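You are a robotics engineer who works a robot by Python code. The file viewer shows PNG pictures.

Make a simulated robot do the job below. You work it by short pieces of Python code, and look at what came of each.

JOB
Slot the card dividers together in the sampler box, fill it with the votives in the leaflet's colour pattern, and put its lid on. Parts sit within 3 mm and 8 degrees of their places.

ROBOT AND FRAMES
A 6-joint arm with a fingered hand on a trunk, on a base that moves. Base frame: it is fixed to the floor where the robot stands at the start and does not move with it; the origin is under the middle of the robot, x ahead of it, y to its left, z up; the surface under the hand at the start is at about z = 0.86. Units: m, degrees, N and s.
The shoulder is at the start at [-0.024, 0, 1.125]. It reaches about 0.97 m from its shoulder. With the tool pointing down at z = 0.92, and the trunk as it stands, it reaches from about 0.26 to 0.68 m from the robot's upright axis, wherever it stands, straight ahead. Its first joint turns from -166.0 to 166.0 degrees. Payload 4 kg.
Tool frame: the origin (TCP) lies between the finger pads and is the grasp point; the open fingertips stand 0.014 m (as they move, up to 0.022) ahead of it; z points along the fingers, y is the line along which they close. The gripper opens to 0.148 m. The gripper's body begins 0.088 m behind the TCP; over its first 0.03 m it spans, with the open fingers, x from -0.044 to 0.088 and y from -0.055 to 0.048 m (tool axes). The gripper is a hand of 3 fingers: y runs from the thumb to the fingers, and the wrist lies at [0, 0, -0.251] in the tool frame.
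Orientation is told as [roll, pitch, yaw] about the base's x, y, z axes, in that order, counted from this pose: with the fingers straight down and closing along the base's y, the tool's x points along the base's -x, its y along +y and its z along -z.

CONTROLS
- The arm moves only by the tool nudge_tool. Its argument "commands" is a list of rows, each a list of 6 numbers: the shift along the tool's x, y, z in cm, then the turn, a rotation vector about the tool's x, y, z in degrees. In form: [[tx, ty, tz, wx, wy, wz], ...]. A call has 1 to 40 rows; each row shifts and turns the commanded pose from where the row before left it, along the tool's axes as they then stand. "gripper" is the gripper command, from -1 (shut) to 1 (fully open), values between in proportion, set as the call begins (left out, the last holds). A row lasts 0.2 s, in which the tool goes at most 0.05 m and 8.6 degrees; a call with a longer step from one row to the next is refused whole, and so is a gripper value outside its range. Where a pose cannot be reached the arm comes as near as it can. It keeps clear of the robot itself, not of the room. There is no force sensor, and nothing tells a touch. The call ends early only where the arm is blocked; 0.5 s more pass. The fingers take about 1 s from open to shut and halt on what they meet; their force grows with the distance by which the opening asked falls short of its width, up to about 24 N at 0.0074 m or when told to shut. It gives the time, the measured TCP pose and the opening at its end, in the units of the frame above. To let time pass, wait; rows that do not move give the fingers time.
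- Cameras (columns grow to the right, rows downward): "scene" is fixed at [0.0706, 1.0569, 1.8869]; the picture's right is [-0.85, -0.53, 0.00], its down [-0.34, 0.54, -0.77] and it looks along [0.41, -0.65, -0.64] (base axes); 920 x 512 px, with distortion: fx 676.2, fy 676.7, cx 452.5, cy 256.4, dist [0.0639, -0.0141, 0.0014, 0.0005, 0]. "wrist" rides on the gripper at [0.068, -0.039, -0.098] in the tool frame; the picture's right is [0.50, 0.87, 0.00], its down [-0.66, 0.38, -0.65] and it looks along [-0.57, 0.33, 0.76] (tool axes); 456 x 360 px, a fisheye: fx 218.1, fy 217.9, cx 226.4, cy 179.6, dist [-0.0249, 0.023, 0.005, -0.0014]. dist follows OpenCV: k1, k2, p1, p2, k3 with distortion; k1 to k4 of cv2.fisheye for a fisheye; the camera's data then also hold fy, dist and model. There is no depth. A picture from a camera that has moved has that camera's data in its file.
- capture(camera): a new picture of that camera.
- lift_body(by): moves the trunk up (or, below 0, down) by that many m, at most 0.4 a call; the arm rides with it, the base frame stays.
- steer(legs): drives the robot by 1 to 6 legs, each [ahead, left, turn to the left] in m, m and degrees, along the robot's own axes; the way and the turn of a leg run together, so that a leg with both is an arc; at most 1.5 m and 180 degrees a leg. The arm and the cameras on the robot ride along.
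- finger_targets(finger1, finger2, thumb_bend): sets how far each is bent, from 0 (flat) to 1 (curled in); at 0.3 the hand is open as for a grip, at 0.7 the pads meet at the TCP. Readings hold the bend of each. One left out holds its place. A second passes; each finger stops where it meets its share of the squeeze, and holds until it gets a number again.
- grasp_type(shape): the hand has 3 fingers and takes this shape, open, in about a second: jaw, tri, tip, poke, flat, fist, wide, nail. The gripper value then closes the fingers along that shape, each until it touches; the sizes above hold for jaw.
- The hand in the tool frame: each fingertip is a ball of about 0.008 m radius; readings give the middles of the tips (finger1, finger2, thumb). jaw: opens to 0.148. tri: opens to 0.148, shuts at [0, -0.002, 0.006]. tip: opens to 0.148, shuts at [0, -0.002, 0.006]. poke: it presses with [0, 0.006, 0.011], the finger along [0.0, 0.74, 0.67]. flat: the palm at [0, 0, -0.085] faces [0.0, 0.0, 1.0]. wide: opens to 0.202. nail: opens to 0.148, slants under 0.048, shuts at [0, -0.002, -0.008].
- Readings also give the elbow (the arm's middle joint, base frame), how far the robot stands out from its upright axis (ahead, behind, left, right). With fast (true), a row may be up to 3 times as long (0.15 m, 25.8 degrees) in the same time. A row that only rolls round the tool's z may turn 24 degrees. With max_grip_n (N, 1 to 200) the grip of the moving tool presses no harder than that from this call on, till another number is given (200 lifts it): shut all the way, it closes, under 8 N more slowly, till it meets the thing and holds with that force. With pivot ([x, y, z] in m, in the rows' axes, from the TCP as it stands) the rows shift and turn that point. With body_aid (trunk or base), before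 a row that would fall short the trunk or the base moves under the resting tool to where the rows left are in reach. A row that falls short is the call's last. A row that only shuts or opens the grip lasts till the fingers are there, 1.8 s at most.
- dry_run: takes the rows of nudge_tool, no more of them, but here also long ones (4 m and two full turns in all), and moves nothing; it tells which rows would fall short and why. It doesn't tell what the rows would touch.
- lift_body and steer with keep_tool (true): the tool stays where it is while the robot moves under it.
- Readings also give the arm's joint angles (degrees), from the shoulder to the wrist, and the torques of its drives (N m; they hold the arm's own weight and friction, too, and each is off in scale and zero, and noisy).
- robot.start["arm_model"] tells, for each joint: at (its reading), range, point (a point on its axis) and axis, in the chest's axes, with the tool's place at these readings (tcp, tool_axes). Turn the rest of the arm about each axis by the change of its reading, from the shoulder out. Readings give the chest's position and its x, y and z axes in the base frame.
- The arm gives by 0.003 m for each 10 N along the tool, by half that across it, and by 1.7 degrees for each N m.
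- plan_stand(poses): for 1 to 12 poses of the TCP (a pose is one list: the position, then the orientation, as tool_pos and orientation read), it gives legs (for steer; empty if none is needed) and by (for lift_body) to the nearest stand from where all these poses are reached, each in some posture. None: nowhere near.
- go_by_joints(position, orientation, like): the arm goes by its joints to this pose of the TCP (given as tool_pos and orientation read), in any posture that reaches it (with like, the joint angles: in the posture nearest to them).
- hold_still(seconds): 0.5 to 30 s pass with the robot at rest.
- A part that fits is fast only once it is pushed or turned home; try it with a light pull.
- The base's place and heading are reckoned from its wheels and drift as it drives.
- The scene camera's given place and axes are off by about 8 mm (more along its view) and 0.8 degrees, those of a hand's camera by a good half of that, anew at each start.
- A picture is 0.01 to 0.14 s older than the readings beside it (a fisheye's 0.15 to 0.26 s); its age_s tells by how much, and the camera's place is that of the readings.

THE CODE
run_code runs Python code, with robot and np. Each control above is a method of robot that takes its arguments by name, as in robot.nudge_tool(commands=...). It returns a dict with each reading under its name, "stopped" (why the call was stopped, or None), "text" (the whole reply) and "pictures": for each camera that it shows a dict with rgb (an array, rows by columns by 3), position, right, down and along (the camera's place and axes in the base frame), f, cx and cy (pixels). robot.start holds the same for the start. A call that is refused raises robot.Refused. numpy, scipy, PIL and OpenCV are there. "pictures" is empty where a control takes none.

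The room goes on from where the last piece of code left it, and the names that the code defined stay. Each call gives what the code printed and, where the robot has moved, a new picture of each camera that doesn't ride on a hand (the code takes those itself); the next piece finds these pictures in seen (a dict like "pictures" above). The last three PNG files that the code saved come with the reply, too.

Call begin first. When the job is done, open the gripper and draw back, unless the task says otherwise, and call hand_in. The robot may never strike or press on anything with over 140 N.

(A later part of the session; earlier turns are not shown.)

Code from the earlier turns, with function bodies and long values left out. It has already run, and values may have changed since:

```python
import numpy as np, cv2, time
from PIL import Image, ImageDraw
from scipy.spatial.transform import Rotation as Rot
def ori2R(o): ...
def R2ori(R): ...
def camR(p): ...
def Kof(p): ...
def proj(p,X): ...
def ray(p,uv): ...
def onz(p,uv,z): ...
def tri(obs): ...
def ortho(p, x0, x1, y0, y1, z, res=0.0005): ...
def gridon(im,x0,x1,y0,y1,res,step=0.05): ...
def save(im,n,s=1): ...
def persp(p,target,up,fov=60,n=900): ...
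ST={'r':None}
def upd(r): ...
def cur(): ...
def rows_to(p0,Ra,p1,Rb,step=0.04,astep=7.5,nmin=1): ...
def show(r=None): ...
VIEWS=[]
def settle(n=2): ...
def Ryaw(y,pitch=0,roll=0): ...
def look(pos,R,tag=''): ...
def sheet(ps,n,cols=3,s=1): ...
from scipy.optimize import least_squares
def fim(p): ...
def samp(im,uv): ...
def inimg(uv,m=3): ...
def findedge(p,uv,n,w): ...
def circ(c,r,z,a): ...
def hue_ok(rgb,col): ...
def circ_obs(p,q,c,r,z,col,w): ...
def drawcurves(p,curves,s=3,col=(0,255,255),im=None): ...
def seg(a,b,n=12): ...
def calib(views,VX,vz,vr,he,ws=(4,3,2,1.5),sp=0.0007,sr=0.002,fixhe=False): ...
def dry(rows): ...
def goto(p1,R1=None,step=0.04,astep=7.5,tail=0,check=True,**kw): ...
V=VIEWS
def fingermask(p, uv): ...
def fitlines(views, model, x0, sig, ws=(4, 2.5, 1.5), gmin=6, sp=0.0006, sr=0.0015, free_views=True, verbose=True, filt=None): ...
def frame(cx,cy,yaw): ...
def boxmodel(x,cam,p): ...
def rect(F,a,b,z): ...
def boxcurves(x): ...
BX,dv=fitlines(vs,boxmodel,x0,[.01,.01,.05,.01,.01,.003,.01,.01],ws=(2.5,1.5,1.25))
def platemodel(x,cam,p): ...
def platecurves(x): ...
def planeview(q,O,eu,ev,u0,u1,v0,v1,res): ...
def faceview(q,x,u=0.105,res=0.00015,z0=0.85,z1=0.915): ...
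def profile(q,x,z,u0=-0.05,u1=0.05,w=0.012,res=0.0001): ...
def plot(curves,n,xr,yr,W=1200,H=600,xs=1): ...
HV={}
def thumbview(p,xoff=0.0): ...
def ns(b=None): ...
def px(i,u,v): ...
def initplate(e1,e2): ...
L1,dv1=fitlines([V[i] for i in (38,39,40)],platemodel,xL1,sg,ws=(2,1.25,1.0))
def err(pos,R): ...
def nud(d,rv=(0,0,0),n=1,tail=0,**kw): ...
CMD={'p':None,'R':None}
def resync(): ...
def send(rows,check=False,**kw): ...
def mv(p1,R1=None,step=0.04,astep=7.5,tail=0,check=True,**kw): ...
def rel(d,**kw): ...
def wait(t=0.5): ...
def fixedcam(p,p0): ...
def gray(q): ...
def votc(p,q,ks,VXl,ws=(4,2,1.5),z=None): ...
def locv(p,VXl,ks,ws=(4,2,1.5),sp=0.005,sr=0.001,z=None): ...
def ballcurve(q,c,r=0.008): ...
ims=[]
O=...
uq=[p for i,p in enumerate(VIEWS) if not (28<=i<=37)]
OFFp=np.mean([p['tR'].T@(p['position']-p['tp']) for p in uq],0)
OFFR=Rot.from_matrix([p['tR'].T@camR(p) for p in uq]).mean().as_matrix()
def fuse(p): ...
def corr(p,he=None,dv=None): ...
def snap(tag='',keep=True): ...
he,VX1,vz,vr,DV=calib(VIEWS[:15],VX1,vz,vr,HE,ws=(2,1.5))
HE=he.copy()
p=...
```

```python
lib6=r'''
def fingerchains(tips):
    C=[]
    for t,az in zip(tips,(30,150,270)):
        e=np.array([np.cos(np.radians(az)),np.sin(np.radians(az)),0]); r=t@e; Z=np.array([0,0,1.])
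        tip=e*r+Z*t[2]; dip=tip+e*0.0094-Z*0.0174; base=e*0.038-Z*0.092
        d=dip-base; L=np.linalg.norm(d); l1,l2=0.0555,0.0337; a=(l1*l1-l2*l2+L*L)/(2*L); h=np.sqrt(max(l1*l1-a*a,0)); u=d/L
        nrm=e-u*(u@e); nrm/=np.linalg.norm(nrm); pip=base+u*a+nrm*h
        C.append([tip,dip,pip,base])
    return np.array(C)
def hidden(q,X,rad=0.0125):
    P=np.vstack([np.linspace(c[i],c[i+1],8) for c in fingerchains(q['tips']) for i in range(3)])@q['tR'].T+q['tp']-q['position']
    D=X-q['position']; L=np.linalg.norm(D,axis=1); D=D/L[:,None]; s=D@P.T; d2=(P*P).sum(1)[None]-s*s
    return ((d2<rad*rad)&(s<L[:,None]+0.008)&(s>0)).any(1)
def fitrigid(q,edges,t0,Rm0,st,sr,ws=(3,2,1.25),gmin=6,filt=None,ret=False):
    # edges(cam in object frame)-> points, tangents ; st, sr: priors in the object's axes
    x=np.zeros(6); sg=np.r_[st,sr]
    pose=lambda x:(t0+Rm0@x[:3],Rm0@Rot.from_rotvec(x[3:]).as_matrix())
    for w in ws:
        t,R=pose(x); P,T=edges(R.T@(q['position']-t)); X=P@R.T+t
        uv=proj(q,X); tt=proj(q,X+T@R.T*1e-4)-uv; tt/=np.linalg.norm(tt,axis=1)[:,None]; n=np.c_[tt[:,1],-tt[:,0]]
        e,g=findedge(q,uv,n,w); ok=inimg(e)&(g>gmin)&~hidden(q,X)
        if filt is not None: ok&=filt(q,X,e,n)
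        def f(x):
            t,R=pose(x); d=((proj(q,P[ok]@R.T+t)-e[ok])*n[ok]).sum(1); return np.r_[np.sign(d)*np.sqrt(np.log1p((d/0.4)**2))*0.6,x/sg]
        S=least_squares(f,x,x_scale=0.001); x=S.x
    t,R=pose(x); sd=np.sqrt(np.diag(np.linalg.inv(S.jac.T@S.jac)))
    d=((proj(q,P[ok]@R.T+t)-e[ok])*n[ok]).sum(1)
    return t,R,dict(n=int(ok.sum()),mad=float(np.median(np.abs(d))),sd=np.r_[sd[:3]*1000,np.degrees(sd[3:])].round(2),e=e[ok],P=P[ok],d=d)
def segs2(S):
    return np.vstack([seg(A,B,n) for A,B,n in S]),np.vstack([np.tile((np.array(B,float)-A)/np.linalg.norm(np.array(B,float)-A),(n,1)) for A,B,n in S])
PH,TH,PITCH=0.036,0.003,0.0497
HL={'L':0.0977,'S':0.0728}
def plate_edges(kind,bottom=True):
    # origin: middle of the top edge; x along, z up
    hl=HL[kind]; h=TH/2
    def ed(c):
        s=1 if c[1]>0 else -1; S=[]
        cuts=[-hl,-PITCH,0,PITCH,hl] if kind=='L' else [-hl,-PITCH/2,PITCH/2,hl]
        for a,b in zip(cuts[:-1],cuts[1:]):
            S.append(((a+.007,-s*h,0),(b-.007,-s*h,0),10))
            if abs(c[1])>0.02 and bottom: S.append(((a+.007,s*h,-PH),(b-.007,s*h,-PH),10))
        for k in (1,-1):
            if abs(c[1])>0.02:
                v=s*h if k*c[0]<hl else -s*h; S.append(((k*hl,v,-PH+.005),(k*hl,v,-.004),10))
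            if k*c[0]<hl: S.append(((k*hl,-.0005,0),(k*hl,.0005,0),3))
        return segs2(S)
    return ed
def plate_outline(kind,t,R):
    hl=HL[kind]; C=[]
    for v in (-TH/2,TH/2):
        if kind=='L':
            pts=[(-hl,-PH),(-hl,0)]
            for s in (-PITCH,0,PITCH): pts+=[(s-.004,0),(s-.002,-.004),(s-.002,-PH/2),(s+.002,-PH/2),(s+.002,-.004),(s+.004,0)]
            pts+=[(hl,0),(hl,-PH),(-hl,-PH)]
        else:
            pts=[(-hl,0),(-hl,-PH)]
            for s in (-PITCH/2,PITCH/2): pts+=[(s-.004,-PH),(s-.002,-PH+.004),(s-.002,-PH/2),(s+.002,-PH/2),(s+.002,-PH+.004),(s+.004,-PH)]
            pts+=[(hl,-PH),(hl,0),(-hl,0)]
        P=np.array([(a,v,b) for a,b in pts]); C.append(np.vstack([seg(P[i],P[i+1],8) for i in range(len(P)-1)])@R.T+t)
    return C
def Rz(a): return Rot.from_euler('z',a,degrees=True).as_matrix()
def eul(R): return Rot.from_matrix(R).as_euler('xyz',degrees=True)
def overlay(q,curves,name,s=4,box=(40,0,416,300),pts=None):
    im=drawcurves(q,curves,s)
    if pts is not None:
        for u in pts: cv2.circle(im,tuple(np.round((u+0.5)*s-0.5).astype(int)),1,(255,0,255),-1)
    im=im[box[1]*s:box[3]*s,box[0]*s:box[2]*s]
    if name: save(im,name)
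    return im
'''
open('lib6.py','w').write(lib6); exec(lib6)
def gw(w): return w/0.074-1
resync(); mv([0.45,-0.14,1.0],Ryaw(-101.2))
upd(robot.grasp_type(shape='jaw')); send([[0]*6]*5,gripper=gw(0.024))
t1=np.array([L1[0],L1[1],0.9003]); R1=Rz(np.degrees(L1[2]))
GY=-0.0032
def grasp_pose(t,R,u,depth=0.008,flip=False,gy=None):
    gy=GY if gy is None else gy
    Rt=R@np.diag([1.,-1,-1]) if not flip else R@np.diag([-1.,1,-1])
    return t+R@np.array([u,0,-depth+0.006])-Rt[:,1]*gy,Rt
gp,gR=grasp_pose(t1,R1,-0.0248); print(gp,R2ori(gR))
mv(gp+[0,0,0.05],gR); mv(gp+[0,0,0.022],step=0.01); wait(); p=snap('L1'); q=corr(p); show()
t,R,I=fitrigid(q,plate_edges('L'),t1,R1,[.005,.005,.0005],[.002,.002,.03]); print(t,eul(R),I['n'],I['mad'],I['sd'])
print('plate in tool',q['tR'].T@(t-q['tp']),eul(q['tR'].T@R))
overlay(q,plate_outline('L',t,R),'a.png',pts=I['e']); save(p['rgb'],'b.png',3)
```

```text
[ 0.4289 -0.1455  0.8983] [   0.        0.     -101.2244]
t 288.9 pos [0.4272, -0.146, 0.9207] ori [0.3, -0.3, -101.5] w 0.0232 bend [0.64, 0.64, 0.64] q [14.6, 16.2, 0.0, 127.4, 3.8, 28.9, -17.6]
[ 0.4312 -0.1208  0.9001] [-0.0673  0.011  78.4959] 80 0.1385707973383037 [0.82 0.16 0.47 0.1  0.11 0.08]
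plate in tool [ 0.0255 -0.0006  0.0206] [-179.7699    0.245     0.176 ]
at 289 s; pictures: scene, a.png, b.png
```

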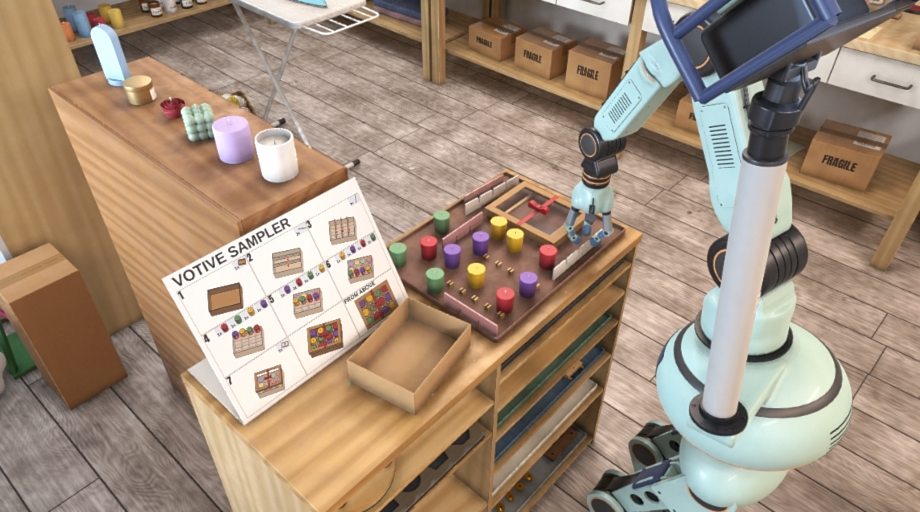

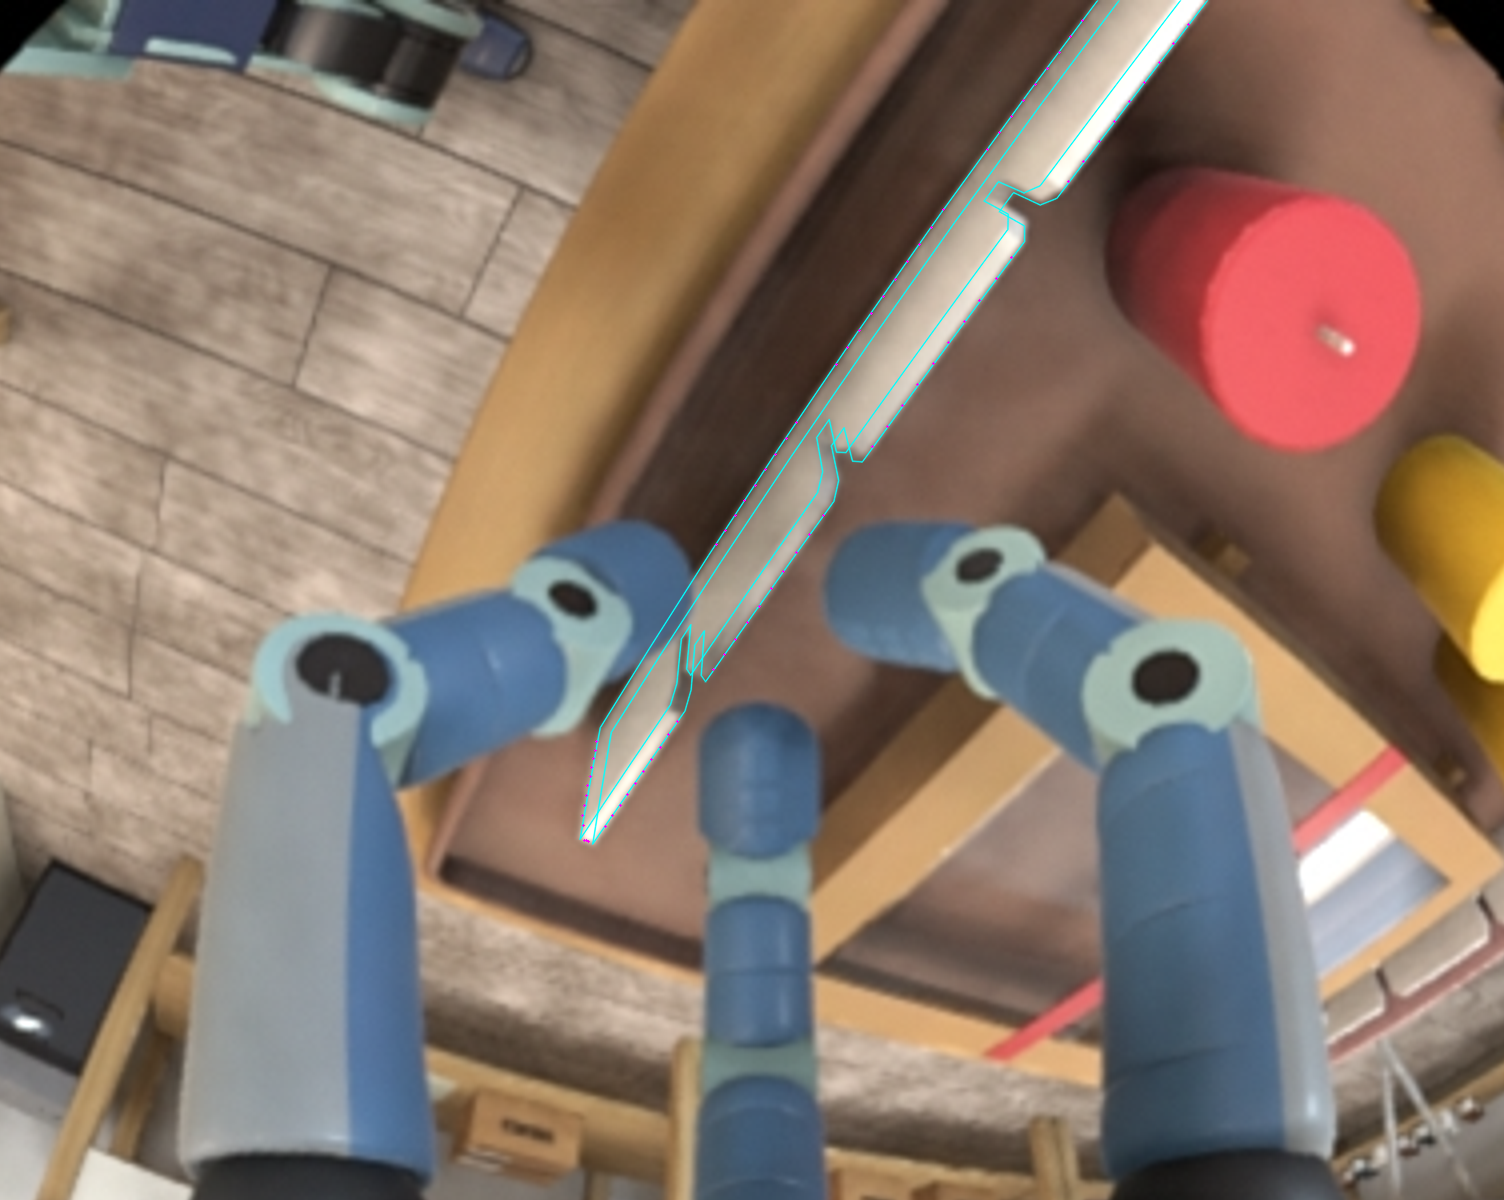

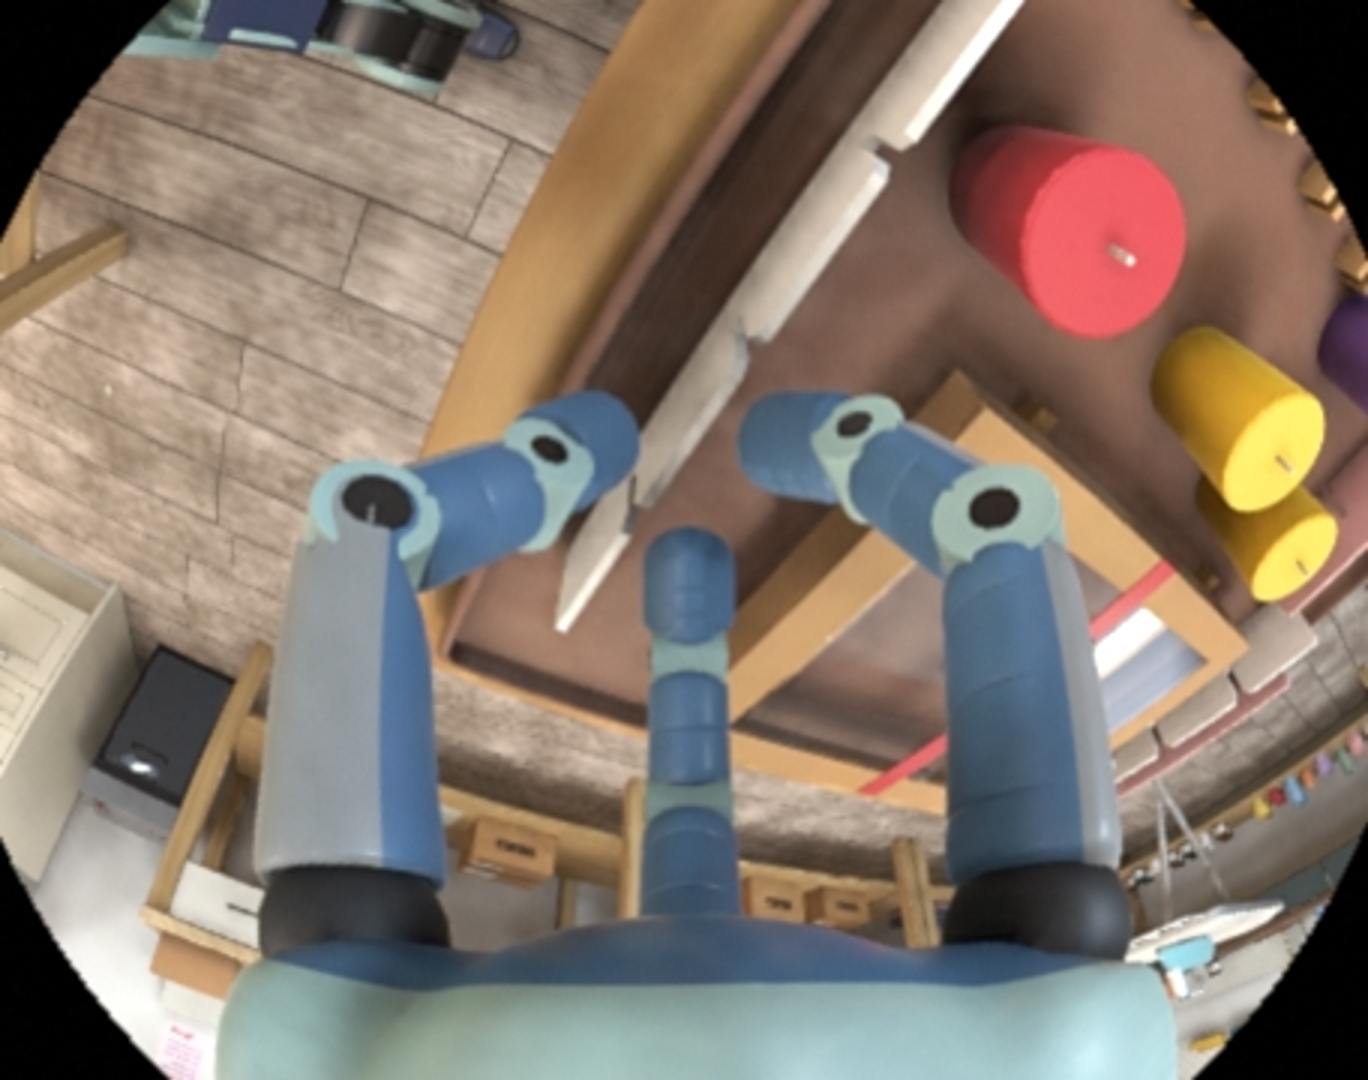

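```python
def corrected(q,tp,tR):
    # commanded pose that brings the tool (as seen in q) to tp,tR
    return CMD['p']+(tp-q['tp']), tR@q['tR'].T@CMD['R']
def seeplate(kind,t,R,st=(.005,.005,.0005),sr=(.002,.002,.03),name=None,ws=(3,2,1.25)):
    wait(); p=snap(kind); q=corr(p); t,R,I=fitrigid(q,plate_edges(kind),t,R,st,sr,ws=ws)
    print('plate',t,eul(R).round(2),I['n'],round(I['mad'],2),'| in tool',(q['tR'].T@(t-q['tp'])*1000).round(2),eul(q['tR'].T@R).round(2))
    if name: overlay(q,plate_outline(kind,t,R),name,s=3,pts=I['e'])
    return q,t,R,I
def flat(t,R,z): return np.array([t[0],t[1],z]),Rz(eul(R)[2])
t1,R1=flat(t,R,0.9003); gp,gR=grasp_pose(t1,R1,-0.0248)
cp,cR=corrected(q,gp,gR); mv(cp+[0,0,0.03],cR); mv(cp+[0,0,0.017],step=0.004)
q,t,R,I=seeplate('L',t1,R1)
t1,R1=flat(t,R,0.9003); gp,gR=grasp_pose(t1,R1,-0.0248); cp,cR=corrected(q,gp,gR); print((cp-CMD['p'])*1000)
mv(cp+[0,0,0.012],cR,step=0.003); mv(cp,step=0.003)
q,t,R,I=seeplate('L',t1,R1,name='a.png'); show()
```

```text
plate [ 0.4316 -0.1192  0.9001] [-0.04  0.01 78.51] 77 0.09 | in tool [26.04 -4.71 15.57] [179.86  -0.28  -0.31]
[ -1.1037   1.5866 -17.2893]
plate [ 0.4322 -0.1209  0.9   ] [-0.09  0.01 78.55] 79 0.12 | in tool [22.71 -1.84 -1.22] [179.77  -0.25   0.17]
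t 294.2 pos [0.4299, -0.1436, 0.8987] ori [-0.1, 0.3, -101.3] w 0.0232 bend [0.64, 0.64, 0.64] q [14.3, 19.5, 0.0, 127.2, 4.6, 26.2, -18.2]
at 294 s; pictures: scene, a.png
```

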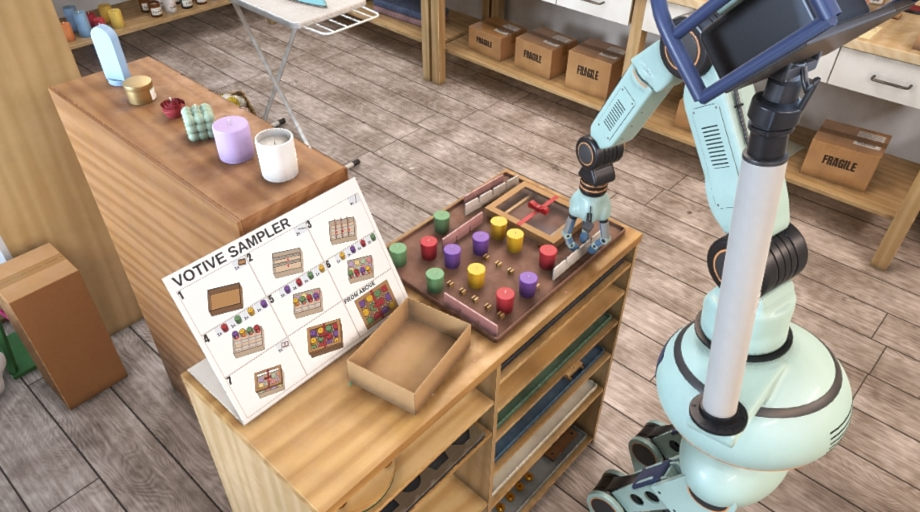

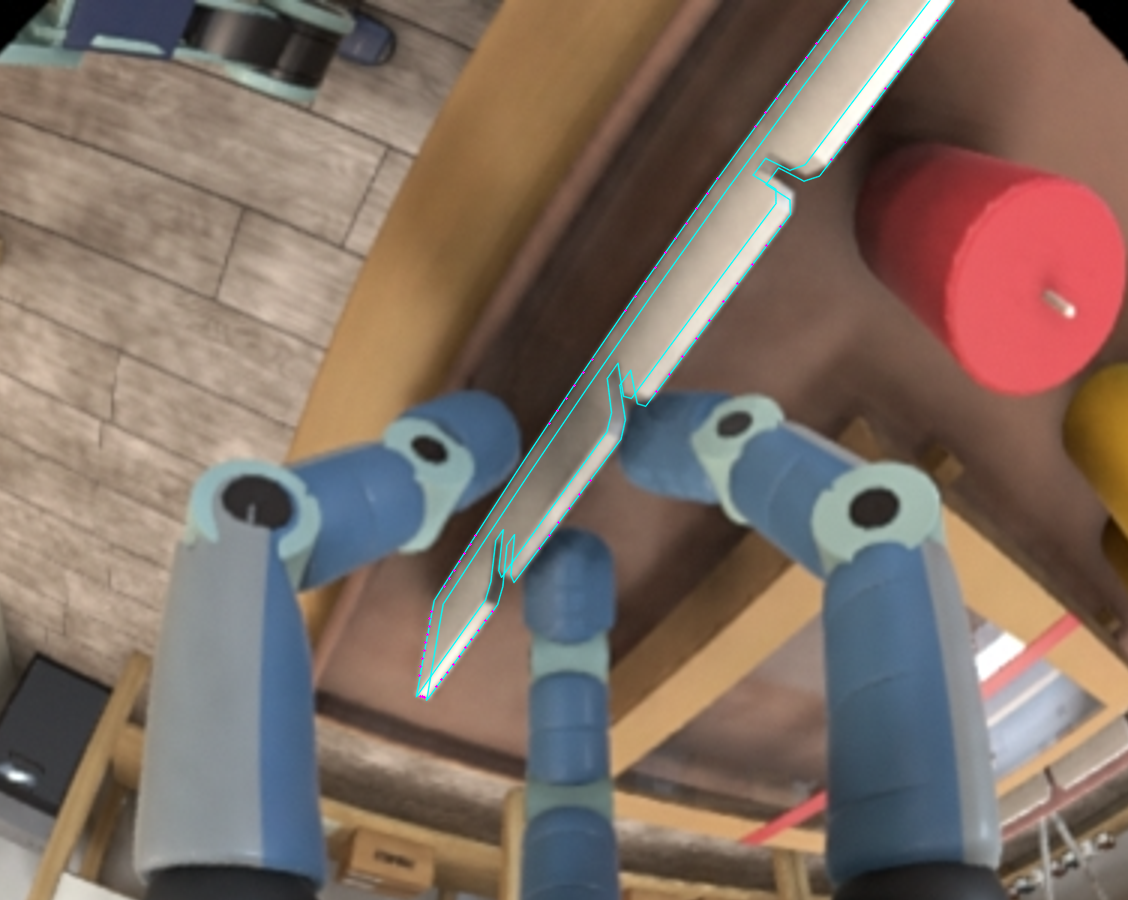

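```python
for it in range(5):
    ti=q['tR'].T@(t-q['tp']); e=ti[1]-GY
    if abs(e)<0.0003: break
    rel(CMD['R'][:,1]*e*0.8+np.array([0,0,-(ti[2]+0.002)*0.5]),check=False)
    q,t,R,I=seeplate('L',t1,R1); print(ST['r']['orientation'],ST['r']['joint angles'])
```

```text
plate [ 0.4319 -0.1206  0.9   ] [-0.08  0.01 78.57] 78 0.14 | in tool [23.96 -2.56 -1.19] [179.82  -0.28   0.18]
[-0.1, 0.3, -101.3] [14.4, 19.5, 0.0, 127.1, 4.6, 26.3, -18.3]
plate [ 0.4322 -0.1201  0.9   ] [-0.08  0.01 78.53] 79 0.14 | in tool [24.24 -4.02 -2.34] [179.82  -0.27   0.18]
[-0.1, 0.3, -101.3] [14.3, 19.8, 0.0, 126.8, 4.6, 26.2, -18.2]
plate [ 0.4325 -0.1202  0.8999] [-0.11  0.01 78.56] 81 0.17 | in tool [23.73 -3.39 -2.59] [179.82  -0.26   0.19]
[-0.1, 0.3, -101.3] [14.2, 19.7, 0.0, 127.0, 4.6, 26.2, -18.1]
at 297 s; pictures: scene
```

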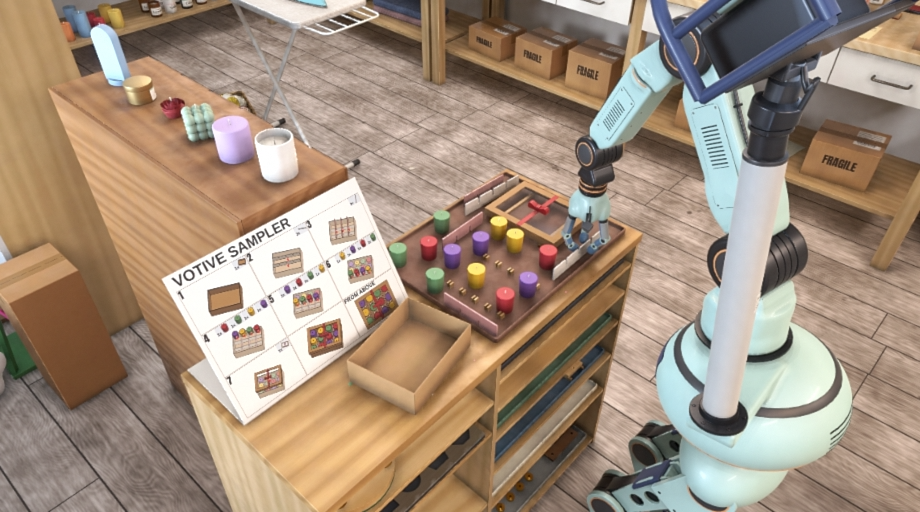

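```python
send([[0]*6]*4,gripper=gw(0.015)); show(); q,t,R,I=seeplate('L',t,R,st=(.002,.003,.0003),sr=(.05,.002,.03))
send([[0]*6]*8,gripper=-1,max_grip_n=6); show(); print(ST['r']['fingertips']); q,t,R,I=seeplate('L',t,R,st=(.002,.003,.0003),sr=(.05,.002,.03),name='a.png'); show(); print(ST['r']['text'])
```

```text
t 299.0 pos [0.4317, -0.1438, 0.8977] ori [-0.1, 0.3, -101.3] w 0.0146 bend [0.7, 0.7, 0.66] q [14.2, 19.7, 0.0, 127.0, 4.6, 26.2, -18.1]
plate [ 0.4326 -0.1203  0.8998] [-3.39  0.02 78.59] 72 0.07 | in tool [23.71 -3.31 -2.67] [176.54  -0.26   0.16]
t 301.6 pos [0.4317, -0.1438, 0.8976] ori [-0.1, 0.3, -101.3] w 0.0021 bend [0.7, 0.7, 0.69] q [14.2, 19.7, 0.0, 127.0, 4.6, 26.1, -18.1]
[[0.0064, 0.0054, 0.0061], [-0.0051, 0.0046, 0.0047], [0.0004, -0.0097, 0.0061]]
plate [ 0.4332 -0.1201  0.8999] [-2.79  0.06 79.32] 65 0.09 | in tool [24.03 -2.75 -2.59] [177.14  -0.3   -0.57]
t 302.1 pos [0.4317, -0.1438, 0.8976] ori [-0.1, 0.3, -101.3] w 0.0021 bend [0.7, 0.7, 0.69] q [14.2, 19.7, 0.0, 127.0, 4.6, 26.1, -18.1]
clock: 302.1
tool_pos: [0.4317, -0.1438, 0.8976]
orientation: [-0.1, 0.3, -101.3]
gripper_width: 0.0021
shape: jaw
bend: [0.7, 0.7, 0.69]
fingertips: [[0.0064, 0.0054, 0.0061], [-0.0051, 0.0046, 0.0047], [0.0004, -0.0097, 0.0061]]
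joint angles: [14.2, 19.7, 0.0, 127.0, 4.6, 26.1, -18.1]
joint torques: [0.1, -14.98, -0.91, -3.92, -0.07, 0.01, 0.13]
elbow: [0.2655, -0.0571, 1.443]
trunk travel left (down, up): [-0.276, 0.041]
robot x, y, heading: [0.1019, 0.016, -11.0]
stands out: [0.41, 0.277, 0.351, 0.26]
chest position: [0.0496, 0.0272, 1.1297]
chest axes: [[0.9728, -0.191, -0.1315], [0.1927, 0.9813, 0.0], [0.129, -0.0253, 0.9913]]
at 302 s; pictures: scene, a.png
```

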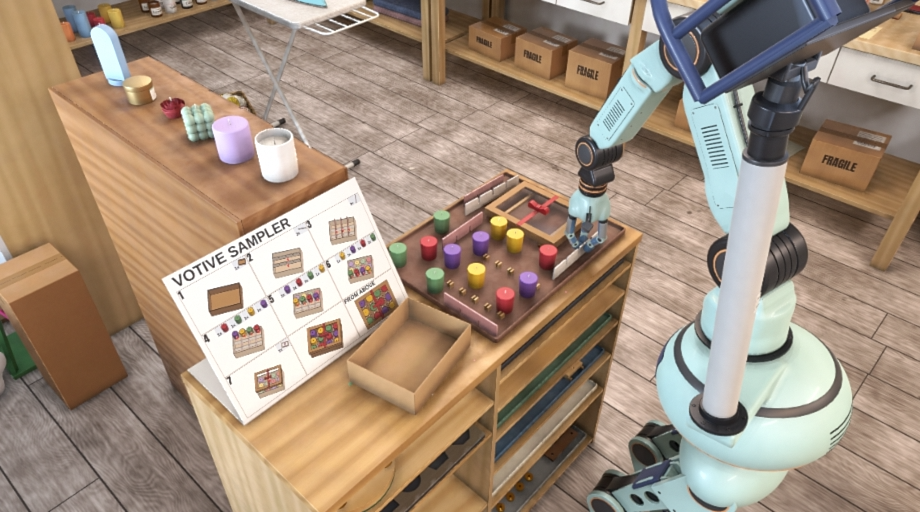

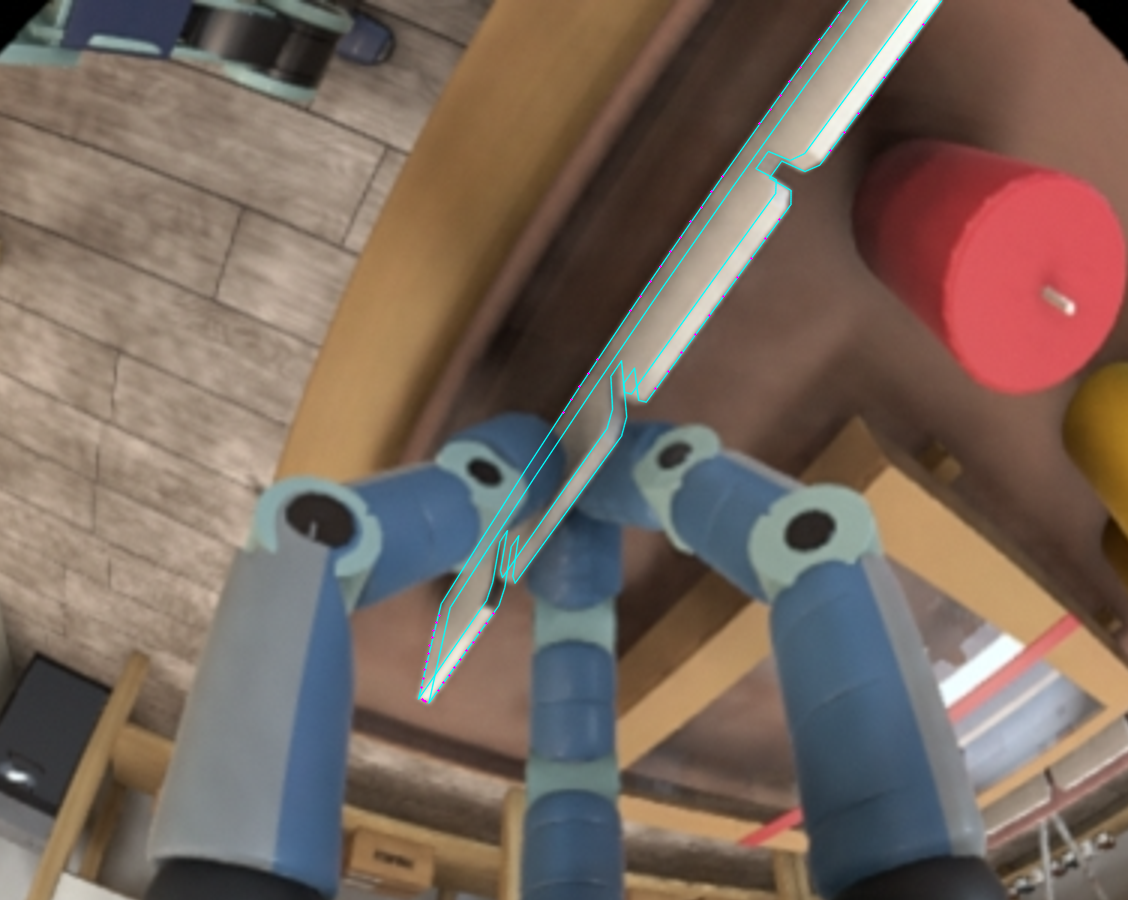

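```python
for p in VIEWS[-9:]:
    q_=corr(p); t_,R_,I_=fitrigid(q_,plate_edges('L'),t1,R1,(.003,.003,.0003),(.05,.002,.03))
    print(p['tag'],t_,eul(R_).round(2),I_['n'],round(I_['mad'],2),(q_['tR'].T@(t_-q_['tp'])*1000).round(2),eul(q_['tR'].T@R_).round(2))
ims=[]
for p in (VIEWS[-3],VIEWS[-2],VIEWS[-1]): ims.append(np.array(Image.fromarray(p['rgb'][0:250,160:380]).resize((660,750),Image.BICUBIC)))
sheet(ims,'a.png',3)
cs=[]
for p in (VIEWS[-3],VIEWS[-2],VIEWS[-1]):
    q_=corr(p); v,pr=profile(q_,[t1[0],t1[1],np.radians(eul(R1)[2])],0.9003,0.01,0.04,w=0.02); cs.append((v*1000,pr[:,1],''))
plot(cs,'b.png',(-20,20),(0,256))
```

```text
t [ 0.4316 -0.1204  0.9003] [ 0.05 -0.01 78.74] 90 0.06 [ -13.67 -120.15   98.33] [-179.71   -0.11   60.22]
L1 [ 0.4312 -0.1204  0.9003] [-0.31  0.01 78.5 ] 80 0.06 [25.84 -0.77 20.32] [179.99   0.25   0.17]
L [ 0.4316 -0.119   0.9003] [-0.17  0.01 78.51] 77 0.06 [26.21 -4.78 15.43] [179.73  -0.28  -0.31]
L [ 0.4321 -0.1205  0.9003] [-0.37  0.   78.56] 79 0.06 [23.09 -2.04 -1.56] [179.48  -0.25   0.16]
L [ 0.4318 -0.1201  0.9003] [-0.39  0.01 78.57] 76 0.06 [24.47 -2.75 -1.54] [179.51  -0.27   0.18]
L [ 0.4321 -0.1197  0.9003] [-0.37  0.   78.55] 80 0.07 [24.64 -4.2  -2.68] [179.53  -0.26   0.17]
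L [ 0.4323 -0.1197  0.9003] [-0.49  0.   78.57] 78 0.08 [24.22 -3.62 -3.02] [179.44  -0.25   0.18]
L [ 0.4326 -0.1192  0.9003] [ 0.13 -0.01 78.65] 45 0.09 [24.81 -3.44 -3.13] [-179.95   -0.24    0.1 ]
L [ 0.4332 -0.1194  0.9003] [-1.6   0.01 79.35] 40 0.06 [24.78 -2.9  -3.03] [178.33  -0.25  -0.6 ]
at 302 s; pictures: a.png, b.png
```

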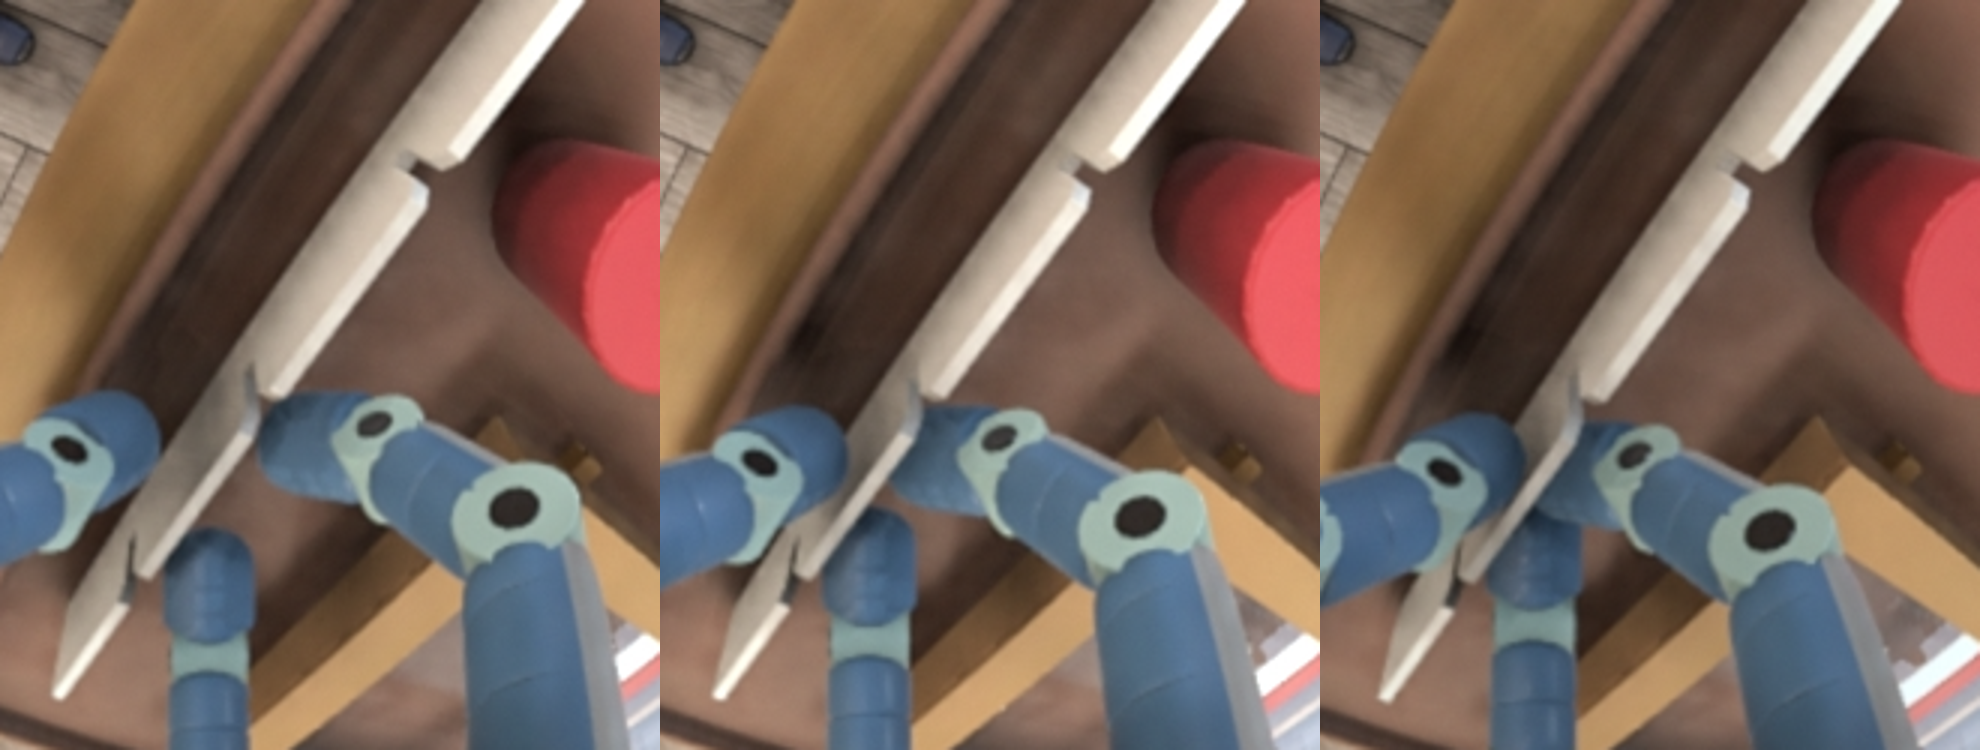

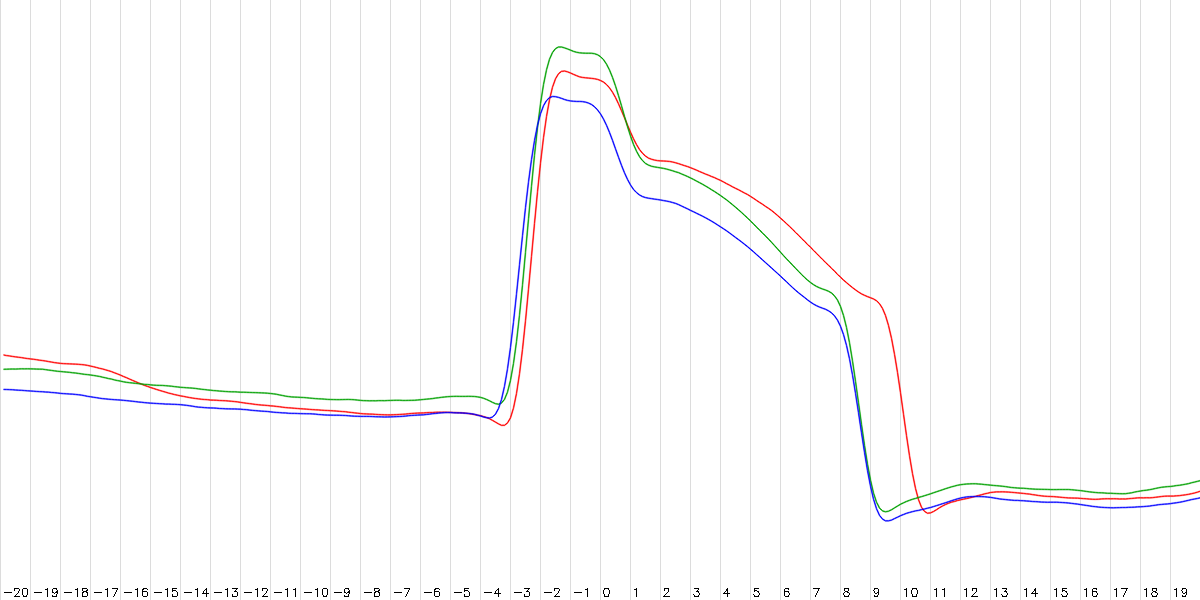

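```python
def inhand(kind,H,name=None,ws=(4,3,2,1.25),p=None,st=(.003,.002,.001),sr=(.06,.02,.03),filt=None):
    if p is None: wait(); p=snap(kind)
    q=corr(p); t,R,I=fitrigid(q,plate_edges(kind),q['tp']+q['tR']@H[0],q['tR']@H[1],st,sr,ws=ws,filt=filt)
    H=(q['tR'].T@(t-q['tp']),q['tR'].T@R)
    print('held',t,eul(R).round(2),I['n'],round(I['mad'],2),'| in tool',(H[0]*1000).round(2),eul(H[1]).round(2),'sd',I['sd'],'w',ST['r']['gripper_width'])
    if name: overlay(q,plate_outline(kind,t,R),name,s=3,pts=I['e'])
    return q,H,I
H=(q['tR'].T@(t-q['tp']),q['tR'].T@R)
rel([0,0,0.004],step=0.002); q,H,I=inhand('L',H)
rel([0,0,0.03],step=0.008); q,H,I=inhand('L',H)
wait(3); q,H,I=inhand('L',H,'a.png'); print(ST['r']['fingertips'])
```

```text
held [ 0.4336 -0.1206  0.9045] [-2.57 -0.14 79.07] 65 0.07 | in tool [24.14 -2.65 -2.53] [177.35  -0.11  -0.4 ] sd [1.98 0.32 0.91 0.27 0.71 0.23] w 0.0021
held [ 0.4335 -0.1209  0.9341] [-2.47  0.72 78.75] 65 0.09 | in tool [23.87 -2.75 -2.42] [177.1   -0.52  -0.08] sd [2.02 0.33 0.92 0.27 0.74 0.24] w 0.0008
held [ 0.4339 -0.1206  0.9339] [-2.45  0.41 78.5 ] 65 0.1 | in tool [24.32 -2.35 -2.3 ] [177.12  -0.21   0.17] sd [2.01 0.33 0.91 0.28 0.73 0.24] w 0.0013
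[[0.0064, 0.0054, 0.0061], [-0.0072, 0.005, 0.0065], [0.0004, -0.0097, 0.0061]]
at 309 s; pictures: scene, a.png
```

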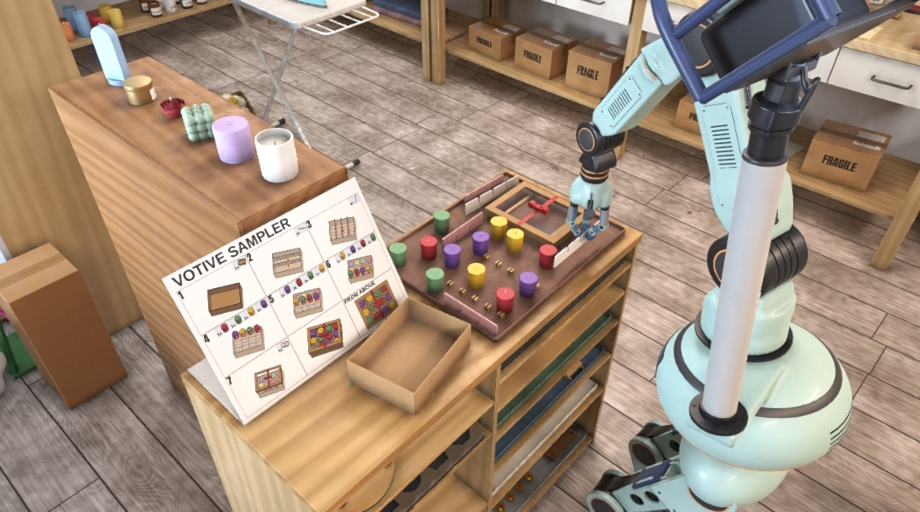

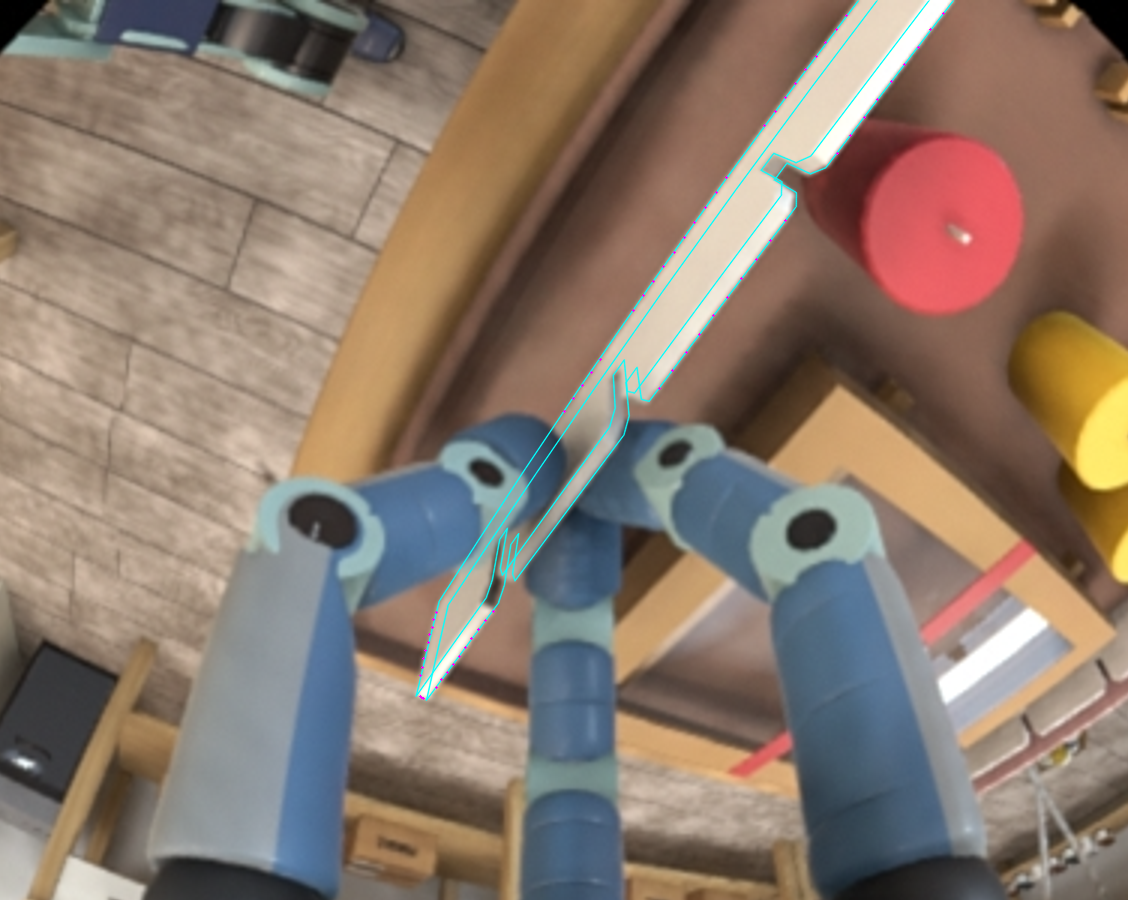

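```python
rel([0,0,0.07],step=0.02)
def toolfor(t,R,H):
    Rt=R@H[1].T; return t-Rt@H[0],Rt
def boxpose(BX): return np.array([BX[0],BX[1],BX[6]]),Rz(np.degrees(BX[2]))
tb,Rb=boxpose(BX)
tp,tR=toolfor(tb+Rb@[PITCH/2,0,0.085],Rb@Rz(90),H); print(tp,R2ori(tR))
mv([0.52,0.10,1.01],Ryaw(-95),step=0.025); mv(tp,tR,step=0.025)
q,H,I=inhand('L',H)
overlay(q,boxcurves(BX),'a.png',s=3,box=(0,0,456,330)); show()
```

```text
[0.6186 0.3104 1.0042] [ -2.8819   0.2204 -90.2606]
held [0.6166 0.3298 1.0069] [-1.92  1.97 90.11] 66 0.08 | in tool [22.27 -3.09 -2.45] [175.31  -2.    -0.44] sd [2.   0.34 0.92 0.26 0.75 0.22] w 0.0023
t 315.4 pos [0.6194, 0.3082, 1.0046] ori [-2.8, 0.0, -90.5] w 0.0023 bend [0.7, 0.7, 0.7] q [-39.8, 39.4, 0.0, 69.1, -3.7, 68.2, 30.3]
at 315 s; pictures: scene, a.png
```

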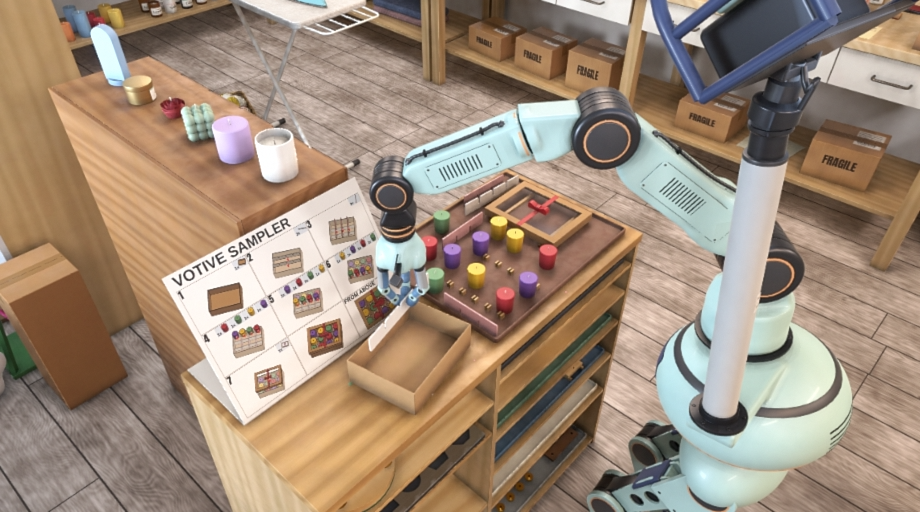

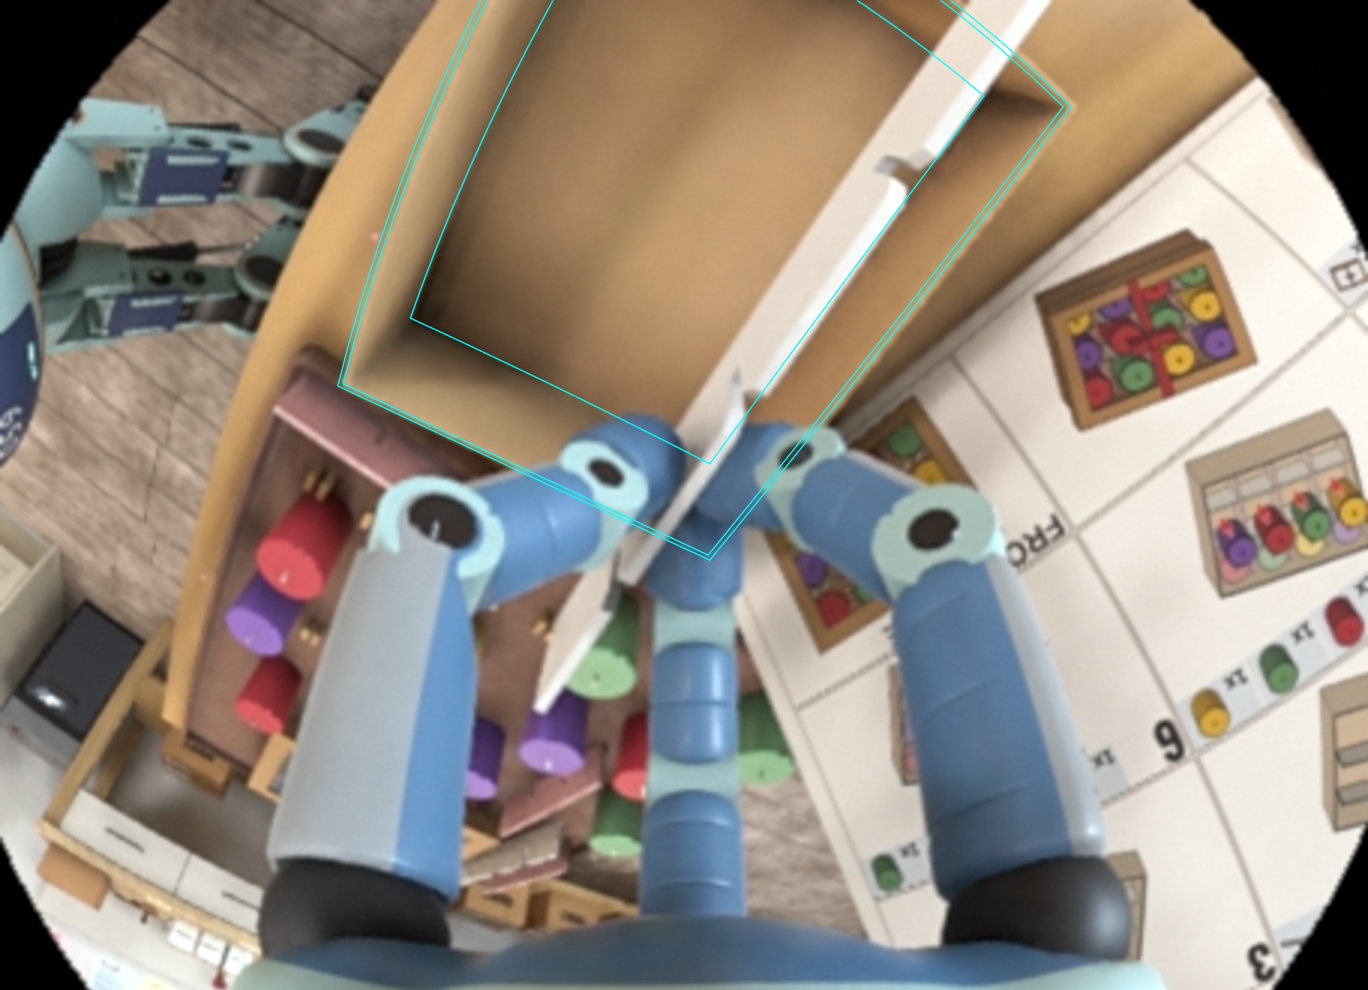

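```python
iL=[i for i,p in enumerate(VIEWS) if p['tag'] in('L1','L')]; print(iL)
ims=[]
for i in (iL[0],iL[2]):
    q_=corr(VIEWS[i]); t_,R_,I_=fitrigid(q_,plate_edges('L'),t1,R1,(.003,.003,.0003),(.05,.002,.03))
    im=planeview(q_,t_,R_[:,0],R_[:,1],-0.105,0.065,-0.006,0.014,0.0001).copy()
    for k in range(-20,13):
        c=int(round((k*0.005+0.105)/0.0001)); cv2.line(im,(c,185),(c,200),(0,255,255),1)
        if k%2==0: cv2.putText(im,str(k*5),(c-8,180),0,0.4,(0,255,255))
    ims.append(im)
sheet(ims,'a.png',1)
```

```text
[45, 46, 47, 48, 49, 50, 51, 52, 53, 54, 55, 56]
at 315 s; pictures: a.png
```

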